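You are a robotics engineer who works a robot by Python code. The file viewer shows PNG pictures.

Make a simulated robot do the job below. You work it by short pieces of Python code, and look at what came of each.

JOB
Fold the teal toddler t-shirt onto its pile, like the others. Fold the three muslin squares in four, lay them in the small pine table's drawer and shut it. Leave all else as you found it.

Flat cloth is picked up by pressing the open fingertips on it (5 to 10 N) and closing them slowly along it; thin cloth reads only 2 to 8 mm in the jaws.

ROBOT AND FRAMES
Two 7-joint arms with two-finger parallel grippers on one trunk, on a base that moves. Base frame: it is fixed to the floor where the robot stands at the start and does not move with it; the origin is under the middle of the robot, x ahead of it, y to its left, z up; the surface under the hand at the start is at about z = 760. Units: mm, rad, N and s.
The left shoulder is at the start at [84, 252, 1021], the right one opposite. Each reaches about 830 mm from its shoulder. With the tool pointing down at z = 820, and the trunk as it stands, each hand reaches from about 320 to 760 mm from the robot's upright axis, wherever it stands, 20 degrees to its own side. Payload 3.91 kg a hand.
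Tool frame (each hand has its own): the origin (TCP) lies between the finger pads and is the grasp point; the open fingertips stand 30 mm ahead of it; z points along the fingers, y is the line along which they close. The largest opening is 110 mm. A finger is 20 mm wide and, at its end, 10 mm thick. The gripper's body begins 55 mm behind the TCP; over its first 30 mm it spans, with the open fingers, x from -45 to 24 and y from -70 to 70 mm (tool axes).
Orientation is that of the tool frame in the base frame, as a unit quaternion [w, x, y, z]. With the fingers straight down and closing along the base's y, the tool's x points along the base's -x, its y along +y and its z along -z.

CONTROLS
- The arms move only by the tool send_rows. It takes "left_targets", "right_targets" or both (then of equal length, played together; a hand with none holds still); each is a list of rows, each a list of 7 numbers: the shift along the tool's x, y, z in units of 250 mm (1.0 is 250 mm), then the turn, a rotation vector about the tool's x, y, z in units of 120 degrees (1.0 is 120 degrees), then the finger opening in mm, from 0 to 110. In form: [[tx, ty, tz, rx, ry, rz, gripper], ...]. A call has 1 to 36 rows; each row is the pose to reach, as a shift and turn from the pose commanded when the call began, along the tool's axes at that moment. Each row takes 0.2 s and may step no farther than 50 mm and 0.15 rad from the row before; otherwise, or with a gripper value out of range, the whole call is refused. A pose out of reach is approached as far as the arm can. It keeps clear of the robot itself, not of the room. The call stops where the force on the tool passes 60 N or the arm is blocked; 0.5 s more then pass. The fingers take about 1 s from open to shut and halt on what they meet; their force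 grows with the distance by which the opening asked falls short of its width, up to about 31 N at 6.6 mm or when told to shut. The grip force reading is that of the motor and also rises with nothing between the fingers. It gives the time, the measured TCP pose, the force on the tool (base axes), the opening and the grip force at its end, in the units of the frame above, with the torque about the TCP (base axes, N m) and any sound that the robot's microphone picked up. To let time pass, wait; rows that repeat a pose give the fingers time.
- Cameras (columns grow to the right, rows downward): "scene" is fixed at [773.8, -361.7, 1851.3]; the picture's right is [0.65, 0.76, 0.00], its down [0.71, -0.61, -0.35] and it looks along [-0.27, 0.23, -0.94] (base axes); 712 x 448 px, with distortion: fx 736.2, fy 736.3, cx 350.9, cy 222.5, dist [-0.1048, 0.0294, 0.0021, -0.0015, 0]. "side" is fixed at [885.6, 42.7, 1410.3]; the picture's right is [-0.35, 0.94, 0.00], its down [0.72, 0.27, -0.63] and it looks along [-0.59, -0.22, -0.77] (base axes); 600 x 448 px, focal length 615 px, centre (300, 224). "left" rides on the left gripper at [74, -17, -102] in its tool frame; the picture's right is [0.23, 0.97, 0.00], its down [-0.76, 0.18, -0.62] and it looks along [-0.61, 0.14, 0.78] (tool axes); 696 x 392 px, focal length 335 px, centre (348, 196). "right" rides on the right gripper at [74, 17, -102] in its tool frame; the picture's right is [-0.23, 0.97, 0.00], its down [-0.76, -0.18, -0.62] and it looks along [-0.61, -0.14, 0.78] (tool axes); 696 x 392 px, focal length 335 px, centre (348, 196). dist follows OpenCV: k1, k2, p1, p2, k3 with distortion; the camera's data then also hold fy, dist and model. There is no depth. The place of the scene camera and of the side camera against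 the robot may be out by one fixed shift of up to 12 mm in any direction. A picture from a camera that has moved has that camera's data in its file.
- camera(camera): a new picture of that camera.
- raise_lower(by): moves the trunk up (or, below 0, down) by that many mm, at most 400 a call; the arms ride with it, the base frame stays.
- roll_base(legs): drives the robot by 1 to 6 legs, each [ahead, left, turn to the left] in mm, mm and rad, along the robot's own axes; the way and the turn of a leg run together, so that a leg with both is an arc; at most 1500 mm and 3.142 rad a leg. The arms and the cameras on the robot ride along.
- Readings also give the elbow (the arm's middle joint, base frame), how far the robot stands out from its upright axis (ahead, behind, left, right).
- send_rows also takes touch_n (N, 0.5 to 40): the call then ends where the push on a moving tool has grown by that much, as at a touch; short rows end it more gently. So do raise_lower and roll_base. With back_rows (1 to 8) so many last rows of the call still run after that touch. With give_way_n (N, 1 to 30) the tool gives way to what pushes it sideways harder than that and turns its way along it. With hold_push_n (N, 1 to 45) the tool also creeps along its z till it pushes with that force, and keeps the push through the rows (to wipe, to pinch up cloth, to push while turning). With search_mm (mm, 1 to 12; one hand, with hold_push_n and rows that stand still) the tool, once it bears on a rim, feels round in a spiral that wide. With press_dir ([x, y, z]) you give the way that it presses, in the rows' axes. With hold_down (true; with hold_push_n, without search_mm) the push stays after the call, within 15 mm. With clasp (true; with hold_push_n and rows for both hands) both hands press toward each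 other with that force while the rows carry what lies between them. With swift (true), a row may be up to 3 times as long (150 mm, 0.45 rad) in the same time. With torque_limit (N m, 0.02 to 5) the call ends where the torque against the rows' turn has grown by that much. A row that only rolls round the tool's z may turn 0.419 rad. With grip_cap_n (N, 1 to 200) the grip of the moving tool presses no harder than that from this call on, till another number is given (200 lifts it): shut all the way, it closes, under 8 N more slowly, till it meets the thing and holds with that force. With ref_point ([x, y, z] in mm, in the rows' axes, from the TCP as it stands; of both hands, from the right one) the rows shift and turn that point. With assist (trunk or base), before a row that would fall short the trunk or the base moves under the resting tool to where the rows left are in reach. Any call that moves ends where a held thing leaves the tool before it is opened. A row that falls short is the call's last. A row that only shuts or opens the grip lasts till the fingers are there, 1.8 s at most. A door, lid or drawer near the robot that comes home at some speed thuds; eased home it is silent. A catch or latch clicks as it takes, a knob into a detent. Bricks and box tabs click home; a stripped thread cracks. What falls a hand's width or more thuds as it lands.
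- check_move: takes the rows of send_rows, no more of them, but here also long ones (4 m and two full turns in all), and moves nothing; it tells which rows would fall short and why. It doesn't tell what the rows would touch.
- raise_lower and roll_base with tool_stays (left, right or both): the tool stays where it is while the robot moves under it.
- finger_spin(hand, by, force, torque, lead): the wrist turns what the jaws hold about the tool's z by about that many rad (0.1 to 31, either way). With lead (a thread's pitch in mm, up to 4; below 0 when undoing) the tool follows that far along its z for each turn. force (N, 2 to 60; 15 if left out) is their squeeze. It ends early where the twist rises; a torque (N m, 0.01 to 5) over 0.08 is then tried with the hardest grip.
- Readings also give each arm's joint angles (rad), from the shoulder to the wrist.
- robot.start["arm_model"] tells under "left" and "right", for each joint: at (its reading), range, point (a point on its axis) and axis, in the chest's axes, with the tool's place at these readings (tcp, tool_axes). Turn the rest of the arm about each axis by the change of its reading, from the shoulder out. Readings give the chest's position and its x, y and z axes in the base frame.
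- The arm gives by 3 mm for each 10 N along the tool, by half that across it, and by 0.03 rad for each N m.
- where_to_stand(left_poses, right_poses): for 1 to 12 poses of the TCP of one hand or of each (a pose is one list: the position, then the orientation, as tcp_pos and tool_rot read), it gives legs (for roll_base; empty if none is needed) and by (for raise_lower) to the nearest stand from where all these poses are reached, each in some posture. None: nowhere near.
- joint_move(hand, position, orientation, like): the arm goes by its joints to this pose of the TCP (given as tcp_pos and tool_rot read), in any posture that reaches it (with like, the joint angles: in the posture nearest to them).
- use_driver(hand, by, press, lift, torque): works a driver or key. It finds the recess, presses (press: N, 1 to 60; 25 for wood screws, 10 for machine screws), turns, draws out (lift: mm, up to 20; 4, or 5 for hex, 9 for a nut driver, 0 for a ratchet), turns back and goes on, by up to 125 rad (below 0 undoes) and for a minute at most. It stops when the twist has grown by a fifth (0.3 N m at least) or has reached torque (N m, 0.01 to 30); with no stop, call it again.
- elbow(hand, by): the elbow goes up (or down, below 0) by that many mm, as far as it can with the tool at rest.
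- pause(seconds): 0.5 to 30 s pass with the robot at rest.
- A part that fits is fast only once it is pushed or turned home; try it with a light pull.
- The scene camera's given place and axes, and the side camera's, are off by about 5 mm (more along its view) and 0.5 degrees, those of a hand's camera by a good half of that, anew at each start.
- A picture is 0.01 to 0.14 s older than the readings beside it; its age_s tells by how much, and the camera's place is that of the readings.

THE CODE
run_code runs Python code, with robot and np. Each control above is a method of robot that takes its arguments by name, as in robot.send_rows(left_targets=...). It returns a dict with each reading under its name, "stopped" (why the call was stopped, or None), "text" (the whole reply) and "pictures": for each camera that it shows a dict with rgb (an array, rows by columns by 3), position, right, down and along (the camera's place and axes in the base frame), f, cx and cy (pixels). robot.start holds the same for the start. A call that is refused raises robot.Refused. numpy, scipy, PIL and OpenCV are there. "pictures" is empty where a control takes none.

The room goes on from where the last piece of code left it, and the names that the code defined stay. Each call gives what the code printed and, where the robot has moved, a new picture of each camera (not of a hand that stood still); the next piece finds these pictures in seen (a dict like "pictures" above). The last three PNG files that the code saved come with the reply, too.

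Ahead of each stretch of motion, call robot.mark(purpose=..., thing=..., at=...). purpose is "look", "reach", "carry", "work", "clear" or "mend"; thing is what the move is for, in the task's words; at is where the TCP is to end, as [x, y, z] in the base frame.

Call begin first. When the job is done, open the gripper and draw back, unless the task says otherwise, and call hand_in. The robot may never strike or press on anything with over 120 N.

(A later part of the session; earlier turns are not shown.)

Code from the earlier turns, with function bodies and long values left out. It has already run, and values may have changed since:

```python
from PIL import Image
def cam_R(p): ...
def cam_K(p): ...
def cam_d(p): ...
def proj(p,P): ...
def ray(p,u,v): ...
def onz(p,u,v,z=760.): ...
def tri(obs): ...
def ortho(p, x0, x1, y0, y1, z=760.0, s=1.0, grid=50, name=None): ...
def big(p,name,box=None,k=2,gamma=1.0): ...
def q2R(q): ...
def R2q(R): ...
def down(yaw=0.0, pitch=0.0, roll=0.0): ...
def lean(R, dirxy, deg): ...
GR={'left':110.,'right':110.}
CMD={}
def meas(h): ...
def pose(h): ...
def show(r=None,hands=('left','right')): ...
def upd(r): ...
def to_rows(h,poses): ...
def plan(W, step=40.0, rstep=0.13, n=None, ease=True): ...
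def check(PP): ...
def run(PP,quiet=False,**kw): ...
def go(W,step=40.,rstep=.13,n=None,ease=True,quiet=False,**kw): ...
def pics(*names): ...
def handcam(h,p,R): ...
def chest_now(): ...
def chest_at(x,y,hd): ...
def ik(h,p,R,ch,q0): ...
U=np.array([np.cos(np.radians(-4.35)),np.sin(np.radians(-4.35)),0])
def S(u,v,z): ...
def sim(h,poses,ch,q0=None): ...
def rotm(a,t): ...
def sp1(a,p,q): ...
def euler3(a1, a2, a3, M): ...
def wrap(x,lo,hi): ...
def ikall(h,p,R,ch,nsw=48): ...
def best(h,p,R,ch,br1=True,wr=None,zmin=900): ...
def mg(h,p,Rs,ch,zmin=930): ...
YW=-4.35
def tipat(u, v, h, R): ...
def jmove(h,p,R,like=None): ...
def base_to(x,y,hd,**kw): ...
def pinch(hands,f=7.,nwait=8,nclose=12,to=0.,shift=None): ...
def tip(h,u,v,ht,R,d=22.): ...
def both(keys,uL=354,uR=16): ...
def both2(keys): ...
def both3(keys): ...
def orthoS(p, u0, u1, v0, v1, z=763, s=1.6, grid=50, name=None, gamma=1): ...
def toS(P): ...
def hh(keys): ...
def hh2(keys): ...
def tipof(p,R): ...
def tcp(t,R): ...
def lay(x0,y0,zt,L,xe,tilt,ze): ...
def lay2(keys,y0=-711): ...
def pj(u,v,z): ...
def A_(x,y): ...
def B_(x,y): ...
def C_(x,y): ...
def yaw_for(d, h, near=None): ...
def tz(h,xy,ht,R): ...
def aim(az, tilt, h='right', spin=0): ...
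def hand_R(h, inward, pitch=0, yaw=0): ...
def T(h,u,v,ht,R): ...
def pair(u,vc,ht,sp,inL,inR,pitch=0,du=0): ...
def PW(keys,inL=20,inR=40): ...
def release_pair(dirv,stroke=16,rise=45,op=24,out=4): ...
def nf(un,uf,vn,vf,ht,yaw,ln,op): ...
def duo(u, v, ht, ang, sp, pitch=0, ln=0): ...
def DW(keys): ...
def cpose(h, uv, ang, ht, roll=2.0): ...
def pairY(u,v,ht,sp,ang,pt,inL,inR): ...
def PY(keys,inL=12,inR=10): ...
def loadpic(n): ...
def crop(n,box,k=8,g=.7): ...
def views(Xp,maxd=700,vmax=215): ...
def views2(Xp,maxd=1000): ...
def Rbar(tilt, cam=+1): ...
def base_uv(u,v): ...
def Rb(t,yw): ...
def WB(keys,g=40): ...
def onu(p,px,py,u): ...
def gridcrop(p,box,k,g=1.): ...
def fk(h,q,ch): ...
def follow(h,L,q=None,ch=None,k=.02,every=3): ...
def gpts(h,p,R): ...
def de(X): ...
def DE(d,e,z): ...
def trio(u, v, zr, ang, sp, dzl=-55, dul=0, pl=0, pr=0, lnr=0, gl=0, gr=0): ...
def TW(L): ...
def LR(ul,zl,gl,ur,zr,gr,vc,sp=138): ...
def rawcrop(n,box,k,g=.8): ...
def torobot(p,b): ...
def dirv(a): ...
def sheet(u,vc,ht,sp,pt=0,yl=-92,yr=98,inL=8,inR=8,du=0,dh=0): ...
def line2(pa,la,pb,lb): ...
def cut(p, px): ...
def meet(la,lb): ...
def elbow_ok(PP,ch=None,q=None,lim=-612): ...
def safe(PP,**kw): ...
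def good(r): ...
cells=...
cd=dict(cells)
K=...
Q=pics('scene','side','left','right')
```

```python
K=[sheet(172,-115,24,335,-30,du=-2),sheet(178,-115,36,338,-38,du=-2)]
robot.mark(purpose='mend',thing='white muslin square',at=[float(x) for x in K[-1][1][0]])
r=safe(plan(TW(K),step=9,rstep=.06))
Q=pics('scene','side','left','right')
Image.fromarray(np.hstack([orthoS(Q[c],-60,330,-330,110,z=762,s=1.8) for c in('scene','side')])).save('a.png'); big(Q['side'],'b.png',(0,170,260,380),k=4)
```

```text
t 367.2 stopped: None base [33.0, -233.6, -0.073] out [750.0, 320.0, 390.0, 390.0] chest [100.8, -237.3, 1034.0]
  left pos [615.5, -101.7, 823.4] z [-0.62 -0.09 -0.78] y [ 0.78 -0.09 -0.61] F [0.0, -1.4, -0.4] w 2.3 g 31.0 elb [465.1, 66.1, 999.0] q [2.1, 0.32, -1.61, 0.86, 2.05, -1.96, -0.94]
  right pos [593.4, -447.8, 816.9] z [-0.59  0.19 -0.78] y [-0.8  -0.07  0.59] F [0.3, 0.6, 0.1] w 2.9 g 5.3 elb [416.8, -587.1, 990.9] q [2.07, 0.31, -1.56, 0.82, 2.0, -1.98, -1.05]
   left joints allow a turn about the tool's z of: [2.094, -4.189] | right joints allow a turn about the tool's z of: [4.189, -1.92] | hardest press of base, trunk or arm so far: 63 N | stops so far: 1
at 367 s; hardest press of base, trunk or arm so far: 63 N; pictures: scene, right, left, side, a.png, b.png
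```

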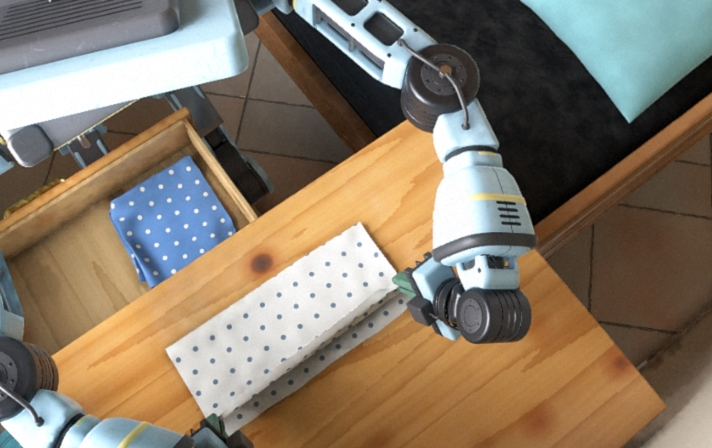

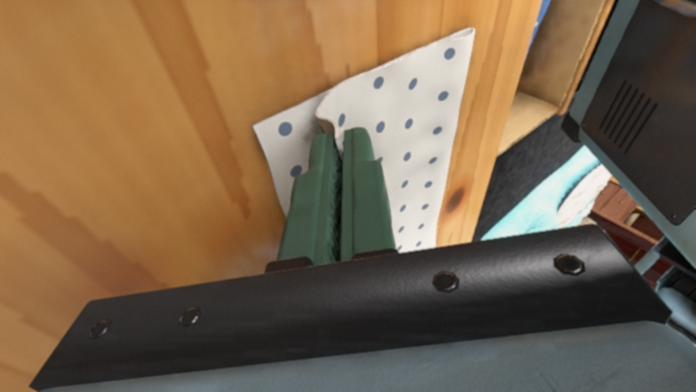

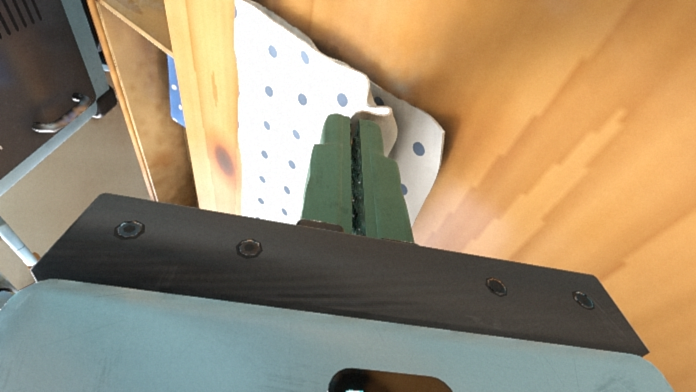

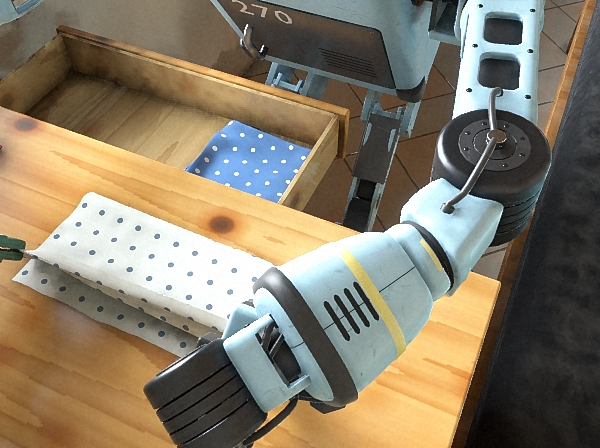

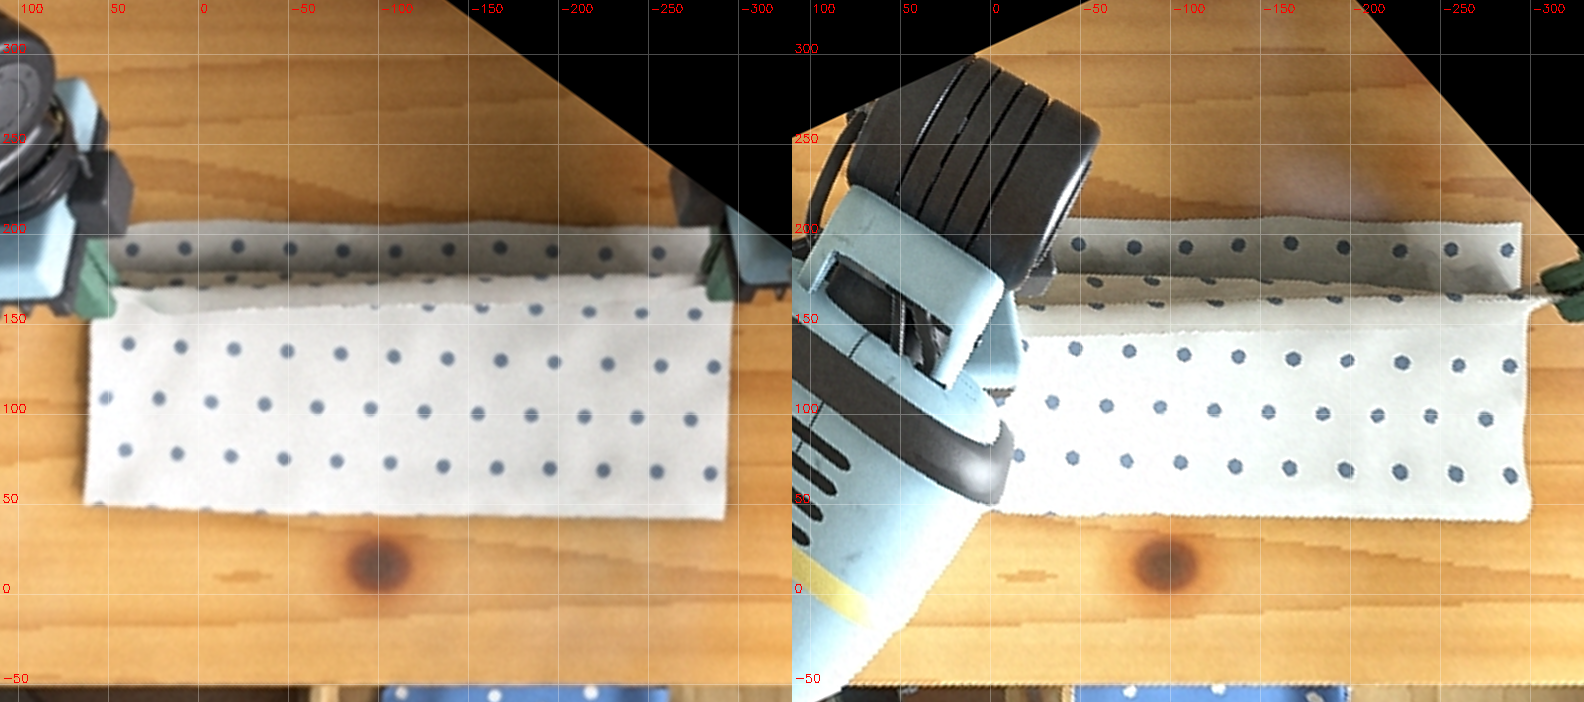

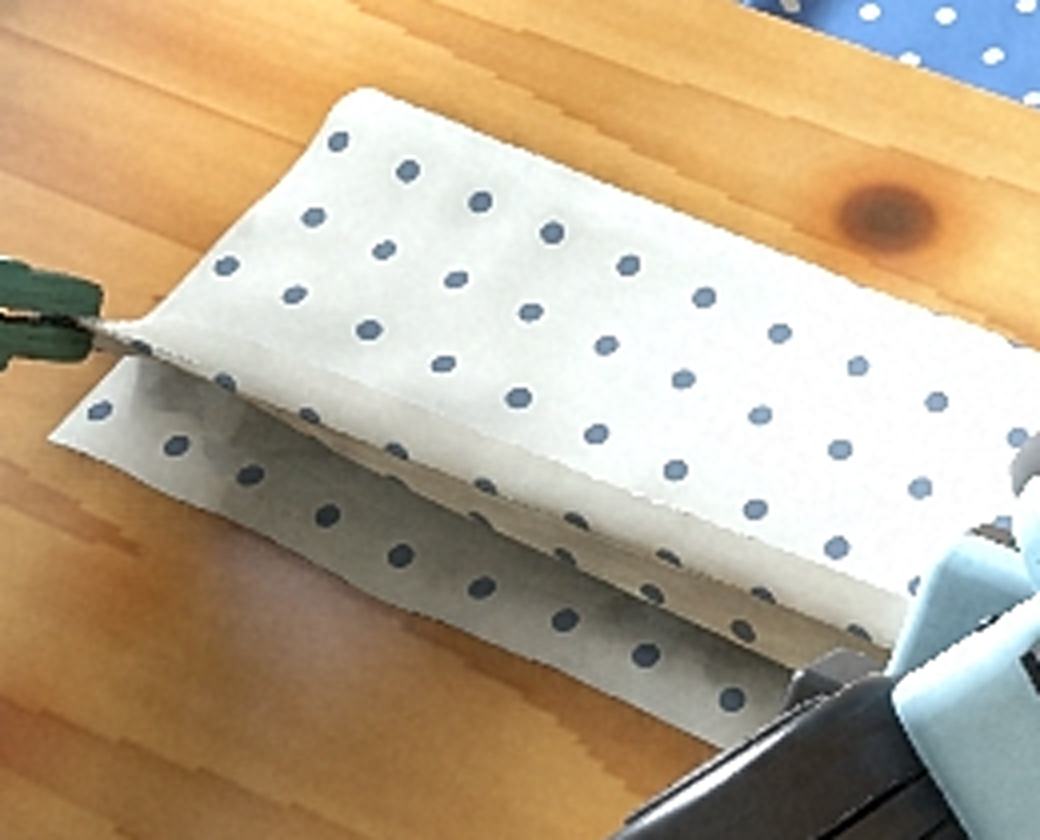

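```python
K=[sheet(188,-115,27,338,-34,du=0),sheet(196,-115,15,338,-30,du=1),sheet(197,-115,10,337,-28,du=1)]
robot.mark(purpose='work',thing='white muslin square',at=[float(x) for x in K[-1][1][0]])
r=safe(plan(TW(K),step=9,rstep=.06))
Q=pics('scene','side','left','right')
Image.fromarray(np.hstack([orthoS(Q[c],-60,330,-330,110,z=762,s=1.8) for c in('scene','side')])).save('a.png'); big(Q['side'],'b.png',(0,170,260,380),k=4)
Image.fromarray(np.hstack([gridcrop(Q['left'],(250,40,460,220),3,1.6),gridcrop(Q['right'],(230,40,440,220),3,.8)])).save('c.png')
```

```text
t 368.4 stopped: None base [33.0, -233.6, -0.073] out [740.0, 320.0, 410.0, 410.0] chest [100.8, -237.3, 1035.6]
  left pos [632.5, -102.8, 799.5] z [-0.47 -0.1  -0.87] y [ 0.88 -0.1  -0.47] F [0.2, -1.4, -0.5] w 2.3 g 31.0 elb [462.3, 79.1, 997.1] q [2.09, 0.36, -1.61, 0.94, 1.94, -1.8, -0.96]
  right pos [605.1, -448.3, 792.8] z [-0.45  0.18 -0.87] y [-0.89 -0.07  0.45] F [0.4, 0.2, 0.7] w 2.9 g 5.1 elb [410.1, -606.1, 991.1] q [2.07, 0.37, -1.59, 0.96, 1.92, -1.79, -1.06]
   left joints allow a turn about the tool's z of: [1.92, -4.189] | right joints allow a turn about the tool's z of: [4.189, -1.92] | hardest press of base, trunk or arm so far: 63 N | stops so far: 1
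at 368 s; hardest press of base, trunk or arm so far: 63 N; pictures: scene, right, left, side, a.png, b.png, c.png
```

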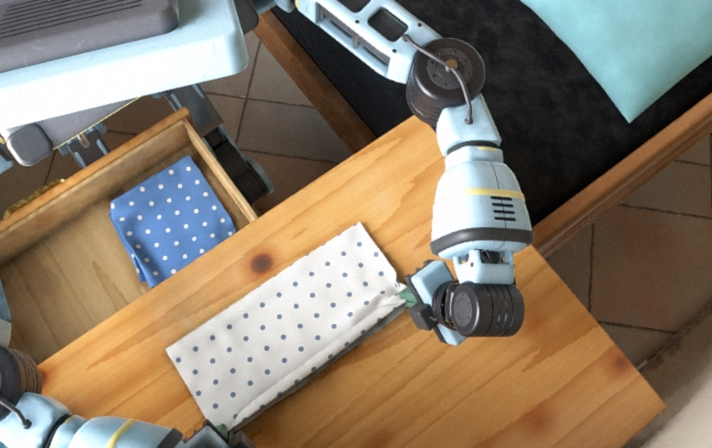

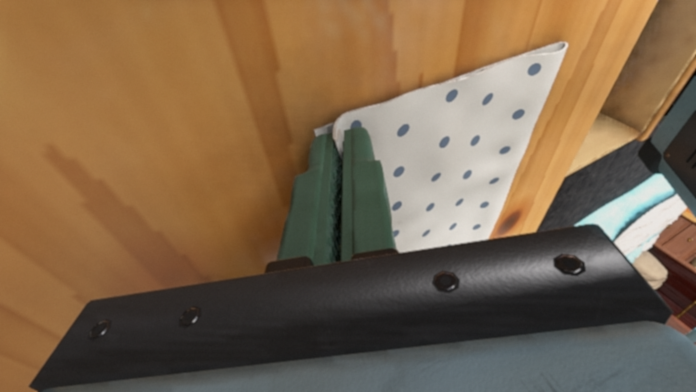

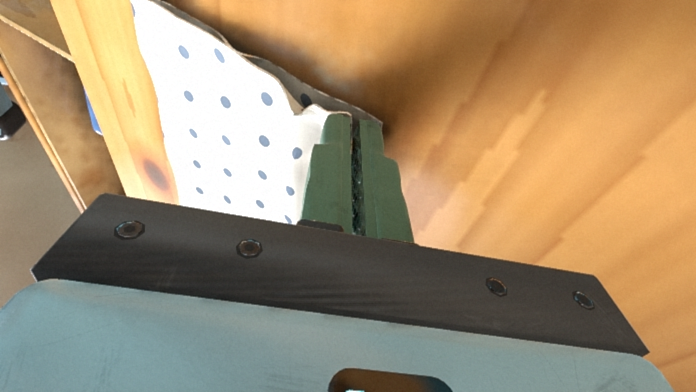

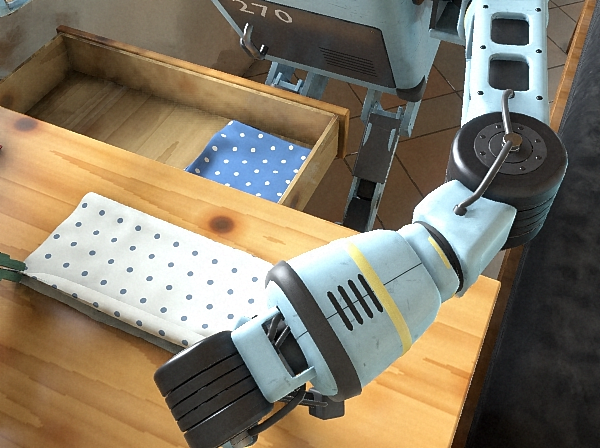

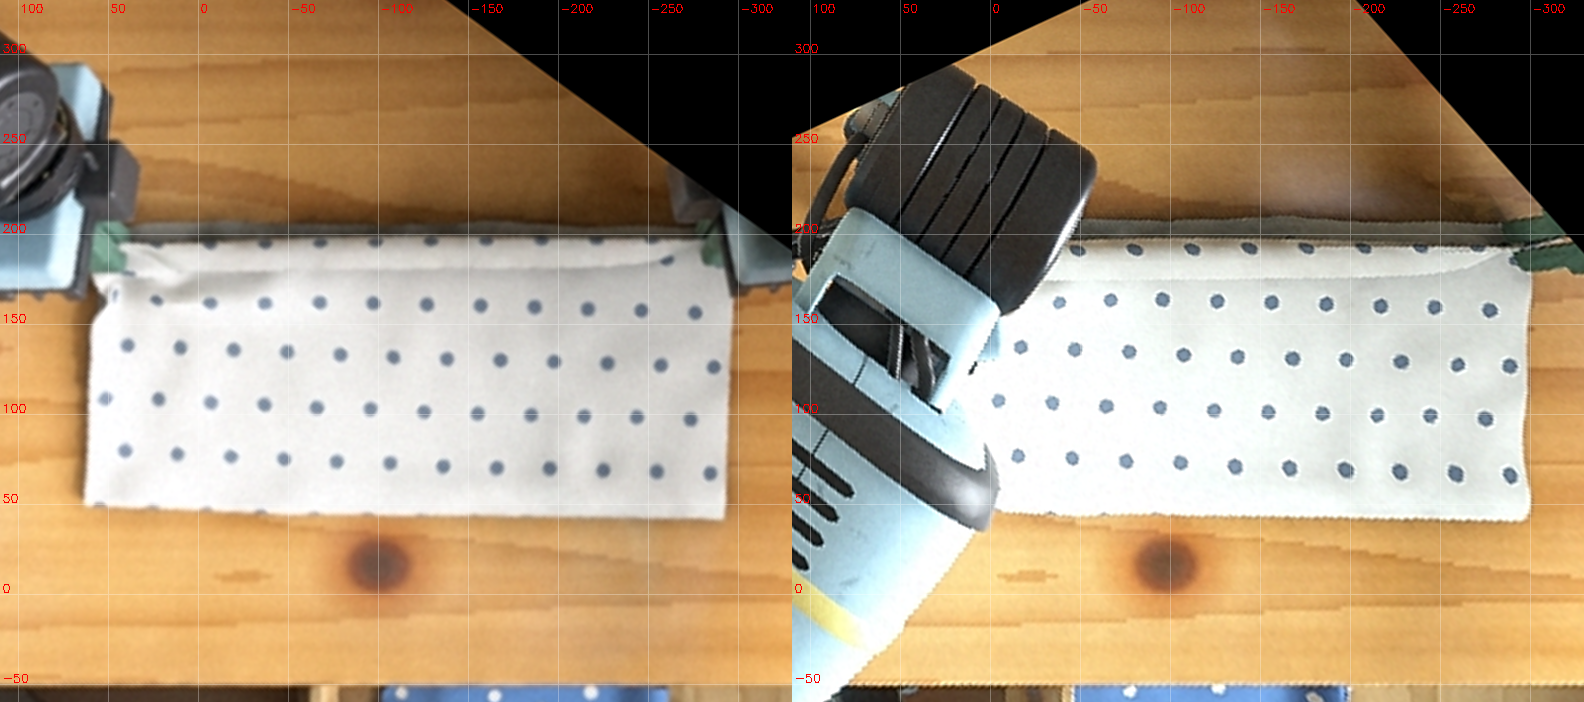

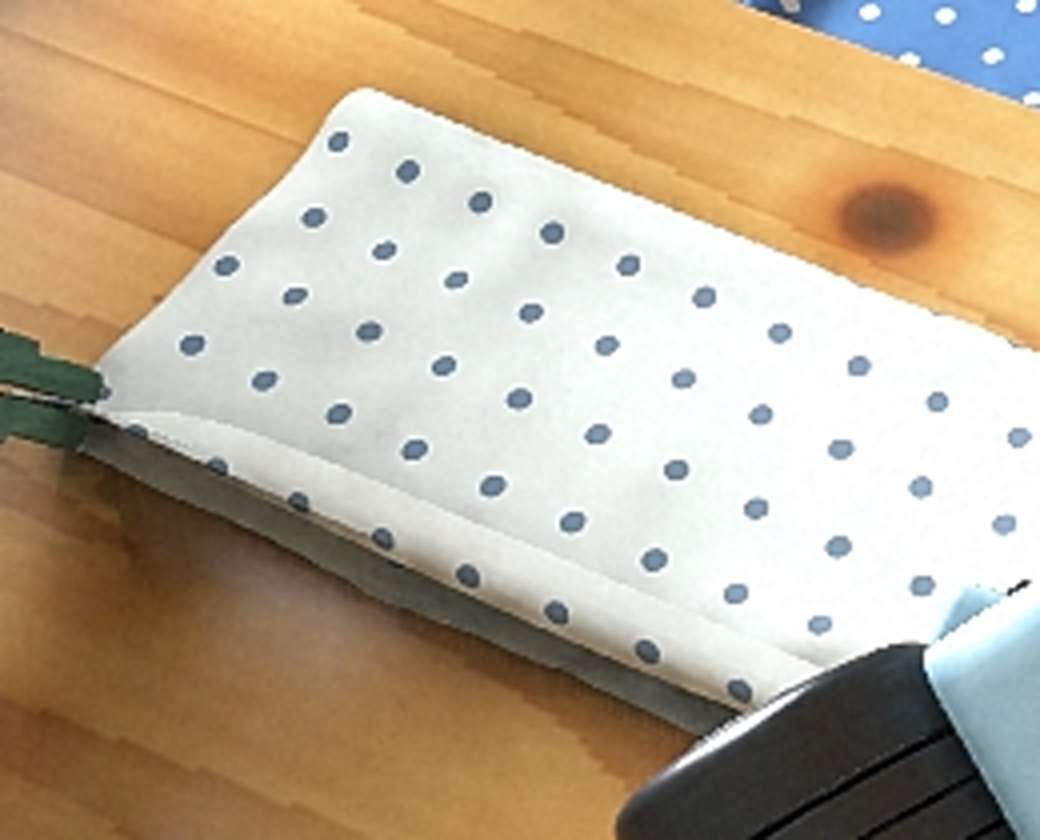

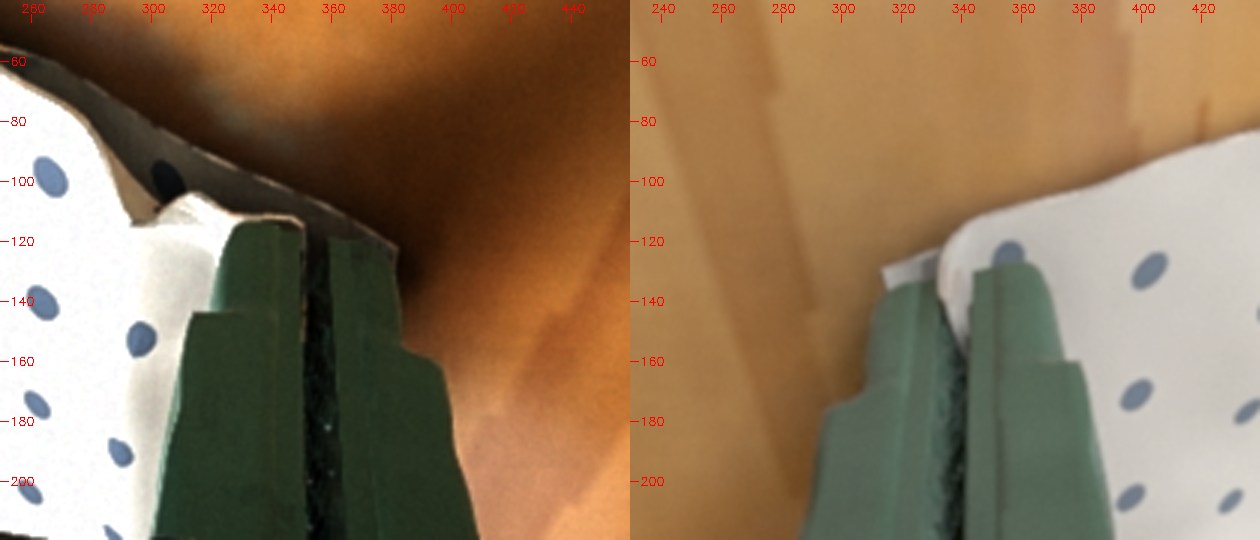

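```python
robot.mark(purpose='clear',thing='white muslin square',at=[float(x) for x in S(228,-283,835)])
r=safe(plan(release_pair(U,stroke=10,out=0,rise=40),step=11,ease=False),quiet=True)
if good(r):
    RN=lean(down(YW),U,4); RF=down(YW-180)
    robot.mark(purpose='reach',thing='white muslin square',at=[float(x) for x in T('right',60,-114,0,RN)])
    PP=plan({'left':[(T('left',225,10,75,down(YW-125)),down(YW-125),36),(T('left',205,-112,85,RF),RF,50)],'right':[(T('right',160,-235,75,down(YW+60)),down(YW+60),30),(T('right',55,-114,50,RN),RN,30)]},step=38,rstep=.14)
    r=safe(PP)
Q=pics('scene','side','left','right')
Image.fromarray(np.vstack([np.hstack([orthoS(Q[c],0,260,-330,110,z=z,s=1.8,gamma=g) for c,z,g in row]) for row in((('scene',762,1),('side',762,1)),(('left',766,1.4),('right',763,1)))])).save('a.png')
```

```text
t 373.8 stopped: None base [33.0, -233.6, -0.073] out [680.0, 320.0, 320.0, 360.0] chest [100.7, -237.4, 1035.3]
  left pos [613.7, -271.9, 878.4] z [-0.  0. -1.] y [-0.08 -1.   -0.  ] F [0.0, -0.4, -0.2] w 49.4 g 0.0 elb [467.9, -1.1, 1052.8] q [2.26, 0.12, -1.57, 1.22, 1.65, -1.62, -2.04]
  right pos [462.4, -263.0, 837.8] z [ 0.07 -0.   -1.  ] y [0.08 1.   0.  ] F [0.5, -0.1, 0.4] w 29.8 g 0.1 elb [421.2, -567.3, 1067.9] q [2.32, 0.25, -1.71, 1.92, 1.6, -1.43, 1.67]
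   left joints allow a turn about the tool's z of: [0.873, -5.061] | right joints allow a turn about the tool's z of: [1.396, -4.538] | hardest press of base, trunk or arm so far: 63 N | stops so far: 1
at 374 s; hardest press of base, trunk or arm so far: 63 N; pictures: scene, right, left, side, a.png
```

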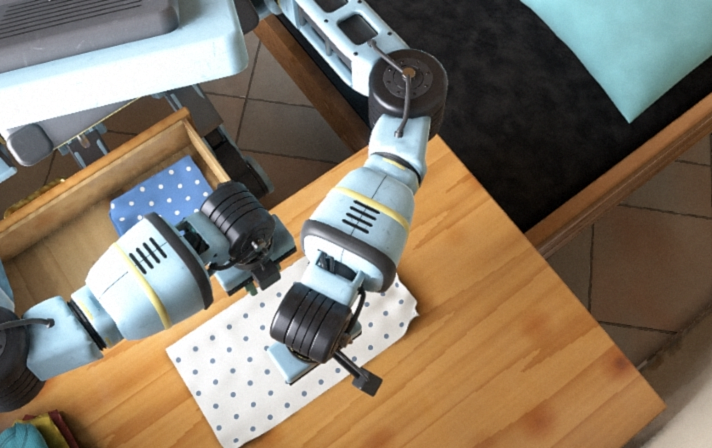

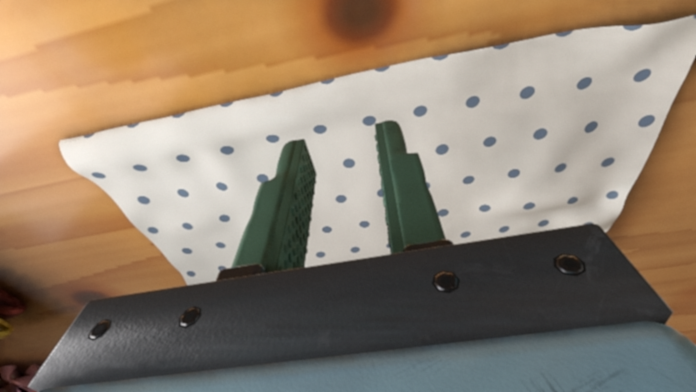

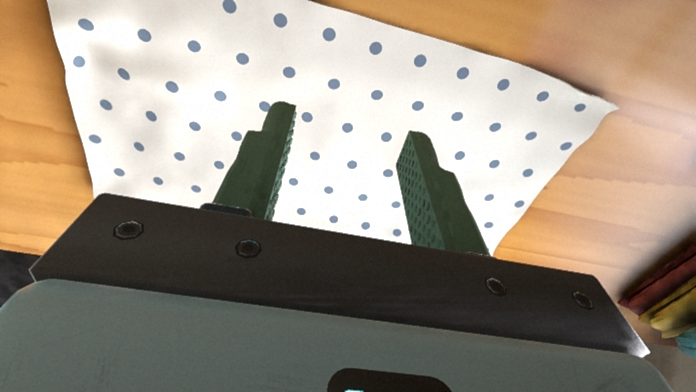

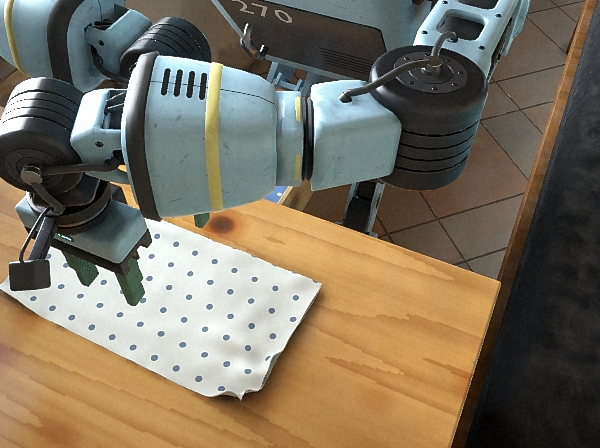

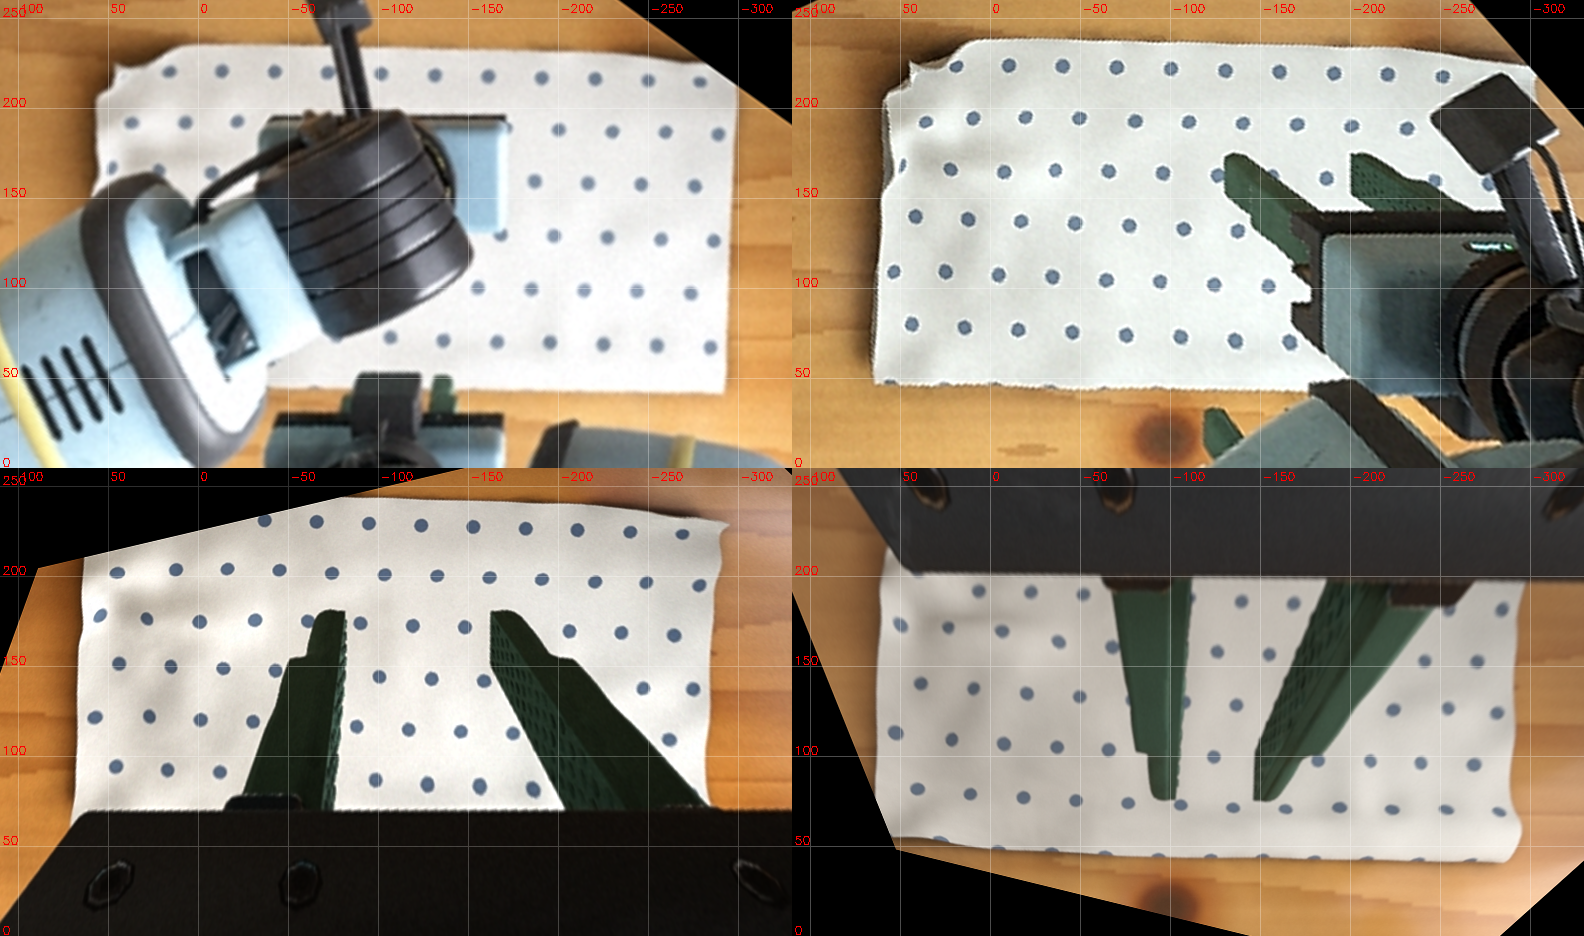

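```python
def pinch(hands,f=7.,nwait=6,nclose=12,to=0.,shift=None):
    kw={}
    for h in hands:
        g0=GR[h]; rows=[[0,0,0,0,0,0,g0]]*nwait
        gs=list(np.linspace(g0,7,nclose)[1:])+[to]
        for i,g in enumerate(gs,1):
            s=(shift or {}).get(h,0)*(g0-g)/g0/250.
            rows=rows+[[0,float(s),0,0,0,0,float(g)]]
        rows=rows+[rows[-1]]*1
        kw[h+'_targets']=rows
    r=upd(robot.send_rows(**kw,hold_push_n=f))
    for h in hands: GR[h]=to; CMD.pop(h,None)
    show(r,hands); return r
RN=lean(down(YW),U,3); pN=T('right',74,-115,7,RN)
robot.mark(purpose='reach',thing='white muslin square',at=[float(x) for x in pN])
RF=down(YW-180)
PP=plan({'right':[(pN+[0,0,16]-4*U,RN,30),(pN,RN,30)],'left':[(T('left',216,-112,70,RF),RF,44),(T('left',222,-112,58,RF),RF,40)]},step=18); r=safe(PP,quiet=True)
if good(r): r=pinch(('right',),f=7,nwait=6,nclose=8)
if good(r) and r['right_width']>1.5:
    robot.mark(purpose='work',thing='white muslin square',at=[float(x) for x in T('right',33,-115,9,RN)])
    r=safe(plan({'right':[(T('right',68,-115,8,RN),RN,0),(T('right',33,-115,9,RN),RN,0)]},step=10))
Q=pics('scene','side','left','right')
Image.fromarray(np.vstack([np.hstack([orthoS(Q[c],0,260,-330,110,z=z,s=1.8,gamma=g) for c,z,g in row]) for row in((('scene',762,1),('side',762,1)),(('left',764,1.6),('right',763,1)))])).save('a.png')
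```

```text
t 383.2 stopped: None base [33.0, -233.6, -0.073] out [700.0, 320.0, 320.0, 360.0] chest [100.5, -237.3, 1035.7]
  right pos [483.2, -265.1, 788.8] z [ 0.05  0.   -1.  ] y [0.08 1.   0.01] F [1.4, 0.5, 6.9] w 5.7 g 4.0 elb [424.0, -564.9, 1035.1] q [2.22, 0.24, -1.76, 1.83, 1.52, -1.38, 1.6]
   right joints allow a turn about the tool's z of: [1.396, -4.538] | hardest press of base, trunk or arm so far: 63 N | stops so far: 1
t 384.7 stopped: None base [33.0, -233.6, -0.073] out [700.0, 320.0, 320.0, 360.0] chest [100.7, -237.4, 1035.7]
  right pos [439.6, -261.4, 795.5] z [ 0.05 -0.01 -1.  ] y [ 0.08  1.   -0.01] F [0.7, -0.2, 0.3] w 1.6 g 31.6 elb [424.1, -563.8, 1040.0] q [2.23, 0.24, -1.75, 1.97, 1.51, -1.41, 1.74]
   right joints allow a turn about the tool's z of: [1.222, -4.712] | hardest press of base, trunk or arm so far: 63 N | stops so far: 1
at 385 s; hardest press of base, trunk or arm so far: 63 N; pictures: scene, right, left, side, a.png
```

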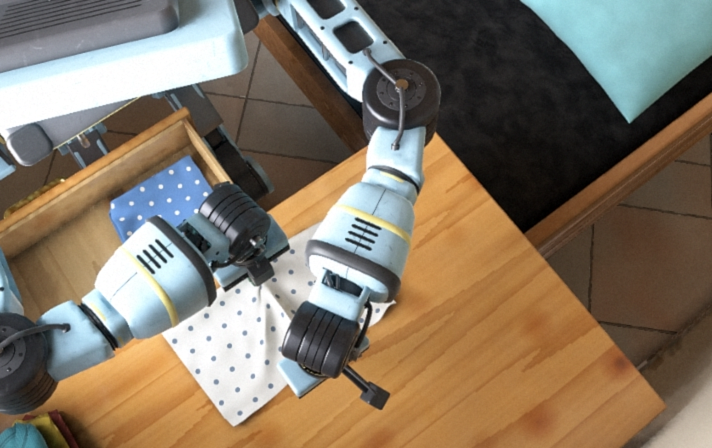

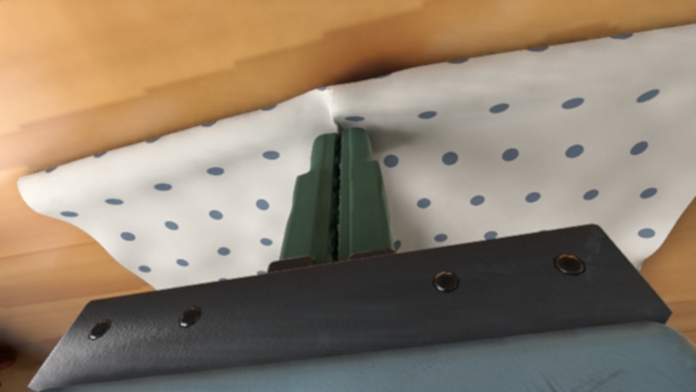

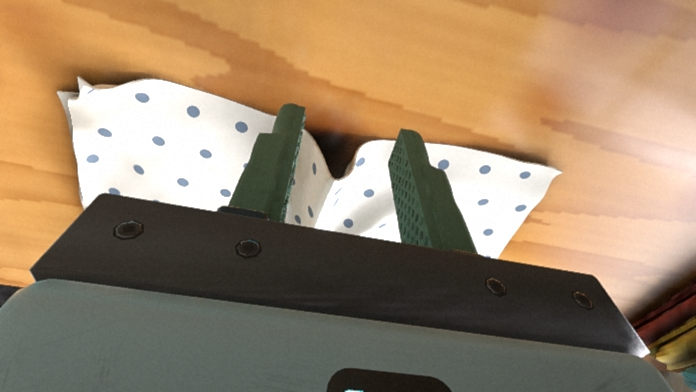

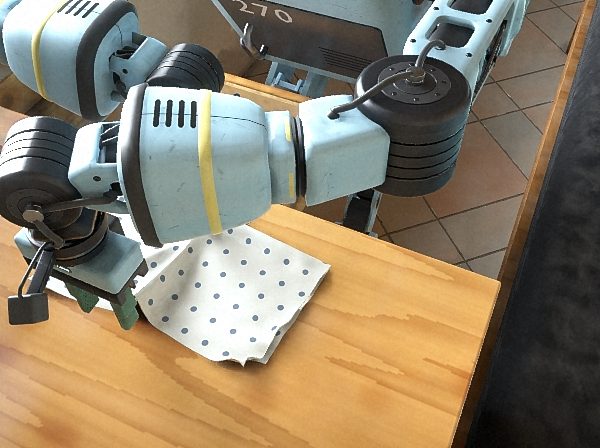

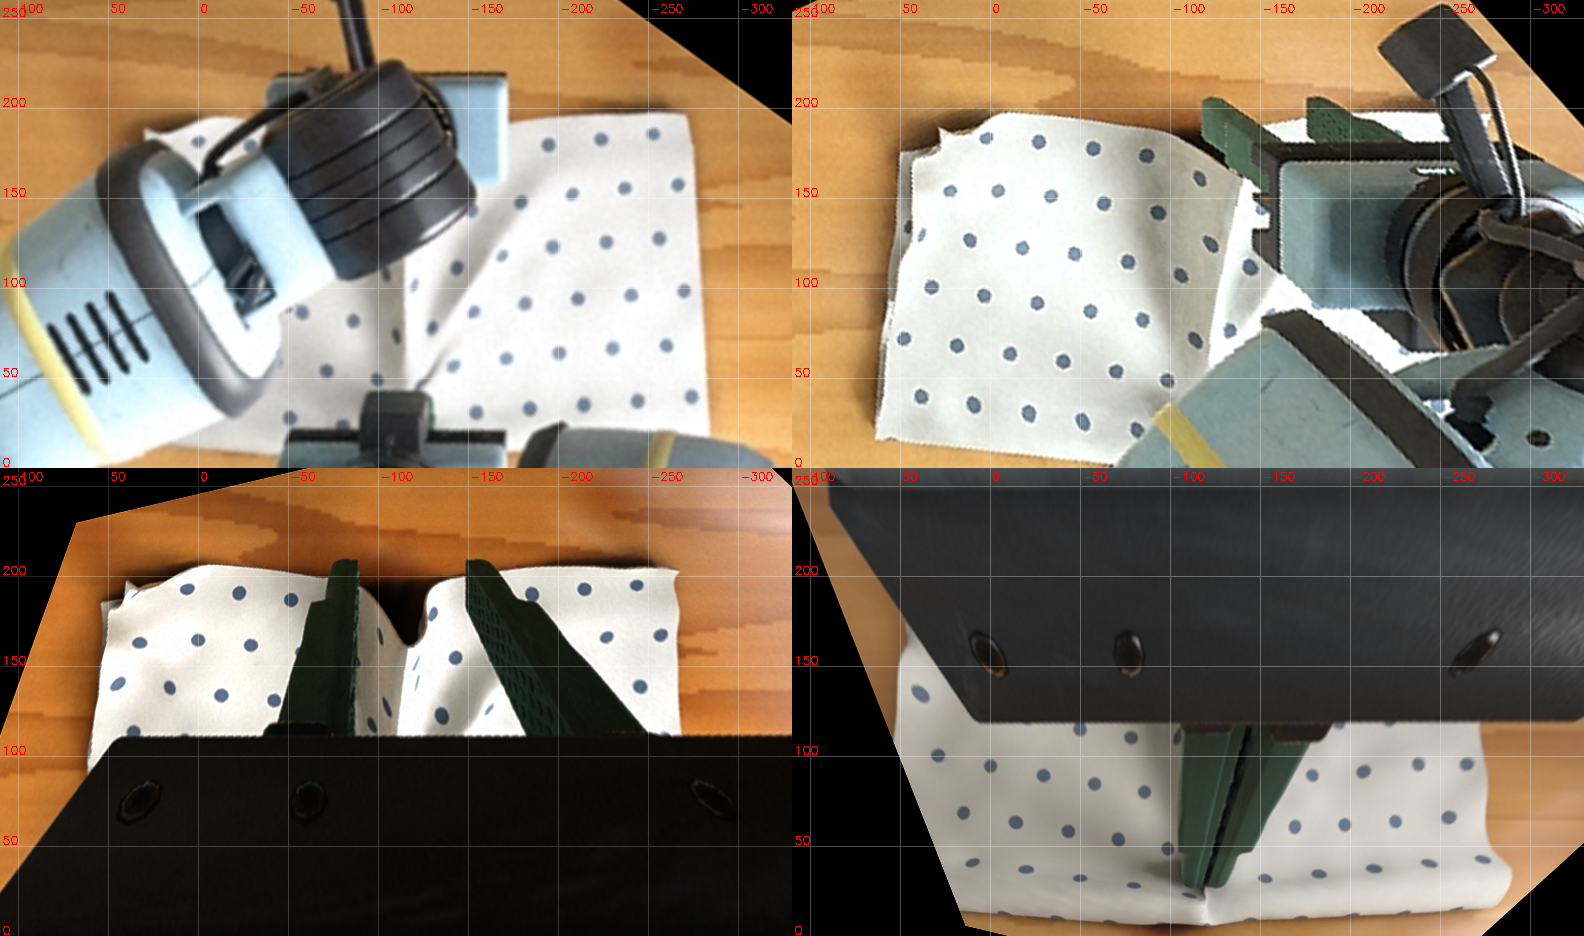

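```python
big(Q['left'],'a.png',(270,90,430,210),k=7,gamma=.5); big(Q['side'],'b.png',(100,220,350,380),k=4,gamma=1.3); big(Q['scene'],'c.png',(150,260,420,440),k=4,gamma=1.5)
```

```text
at 385 s; hardest press of base, trunk or arm so far: 63 N; pictures: a.png, b.png, c.png
```

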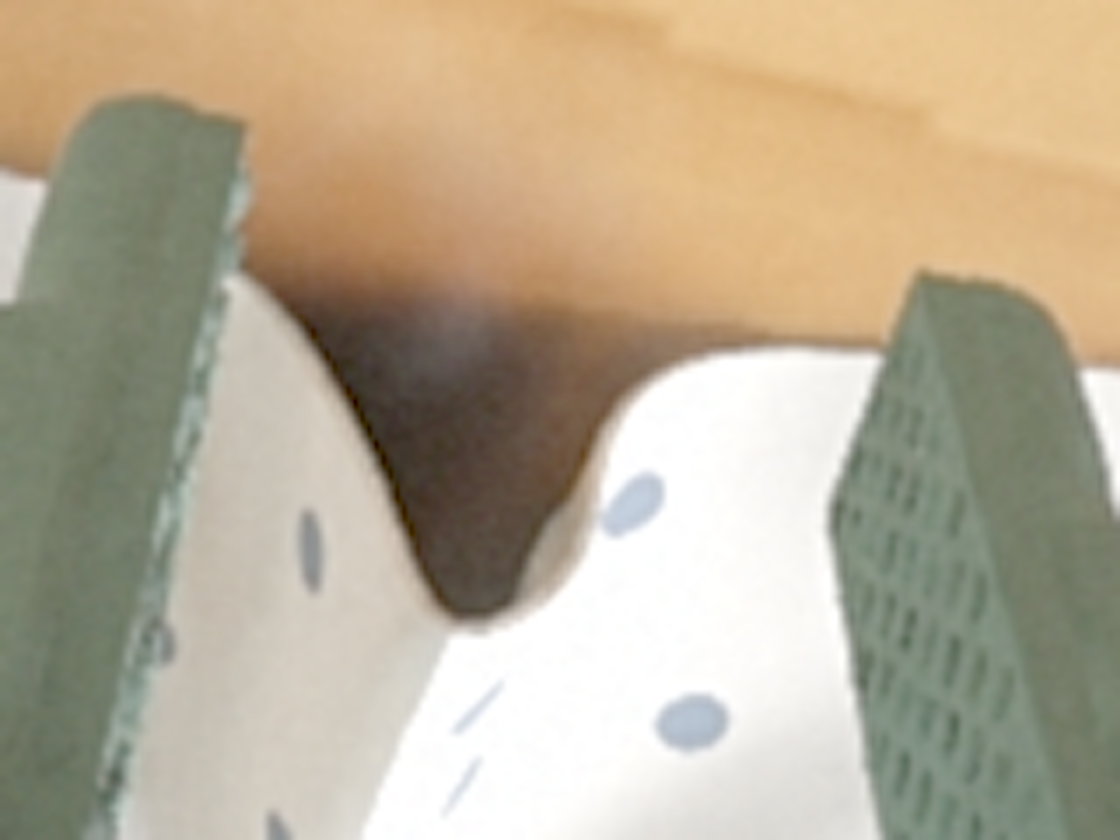

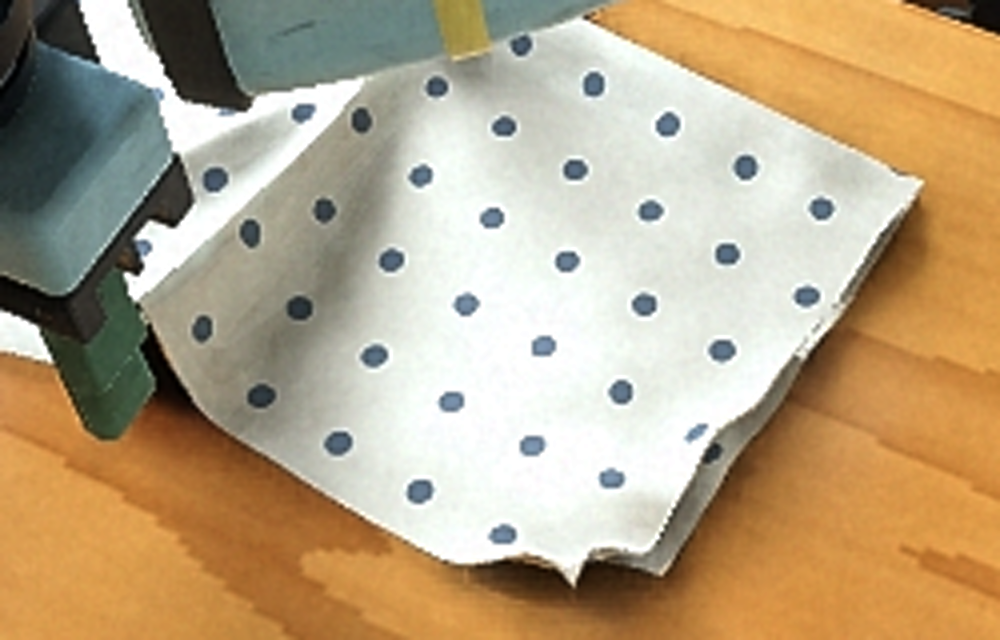

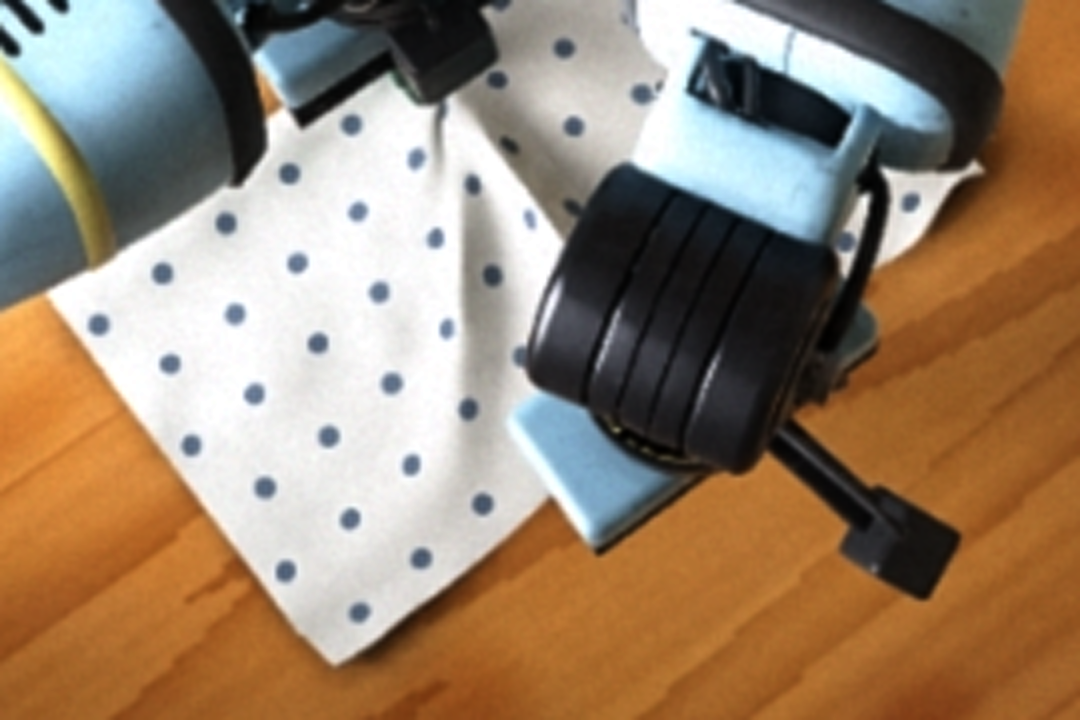

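```python
RF=lean(down(YW-180),-U,2); RN=lean(down(YW),U,7)
pe=tcp(S(154,-110,768),RF); pn=T('right',33,-115,10,RN)
robot.mark(purpose='reach',thing='white muslin square',at=[float(x) for x in pe])
PP=plan({'left':[(tcp(S(170,-110,808),RF),RF,52),(tcp(S(155,-110,788),RF),RF,52),(pe,RF,52)],'right':[(pn,RN,0)]*3},step=16)
r=safe(PP,quiet=True)
if good(r):
    PP={'left':[(pe+[0,0,dz],RF,g) for dz,g in((0,40),(0,26),(0,13),(0,0))]}
    r=safe(PP)
Q=pics('left','side'); big(Q['left'],'a.png',(60,0,660,260),k=2,gamma=1.4)
```

```text
t 398.0 stopped: None base [33.0, -233.6, -0.073] out [630.0, 320.0, 350.0, 360.0] chest [100.5, -237.5, 1036.6]
  left pos [563.7, -265.8, 797.4] z [-0.04  0.01 -1.  ] y [-0.08 -1.   -0.  ] F [-0.2, -0.1, -0.1] w 4.2 g 6.4 elb [468.8, 23.2, 1013.0] q [2.14, 0.19, -1.64, 1.45, 1.58, -1.51, -1.88]
   left joints allow a turn about the tool's z of: [1.047, -4.887] | hardest press of base, trunk or arm so far: 63 N | stops so far: 1
at 398 s; hardest press of base, trunk or arm so far: 63 N; pictures: scene, right, left, side, a.png
```

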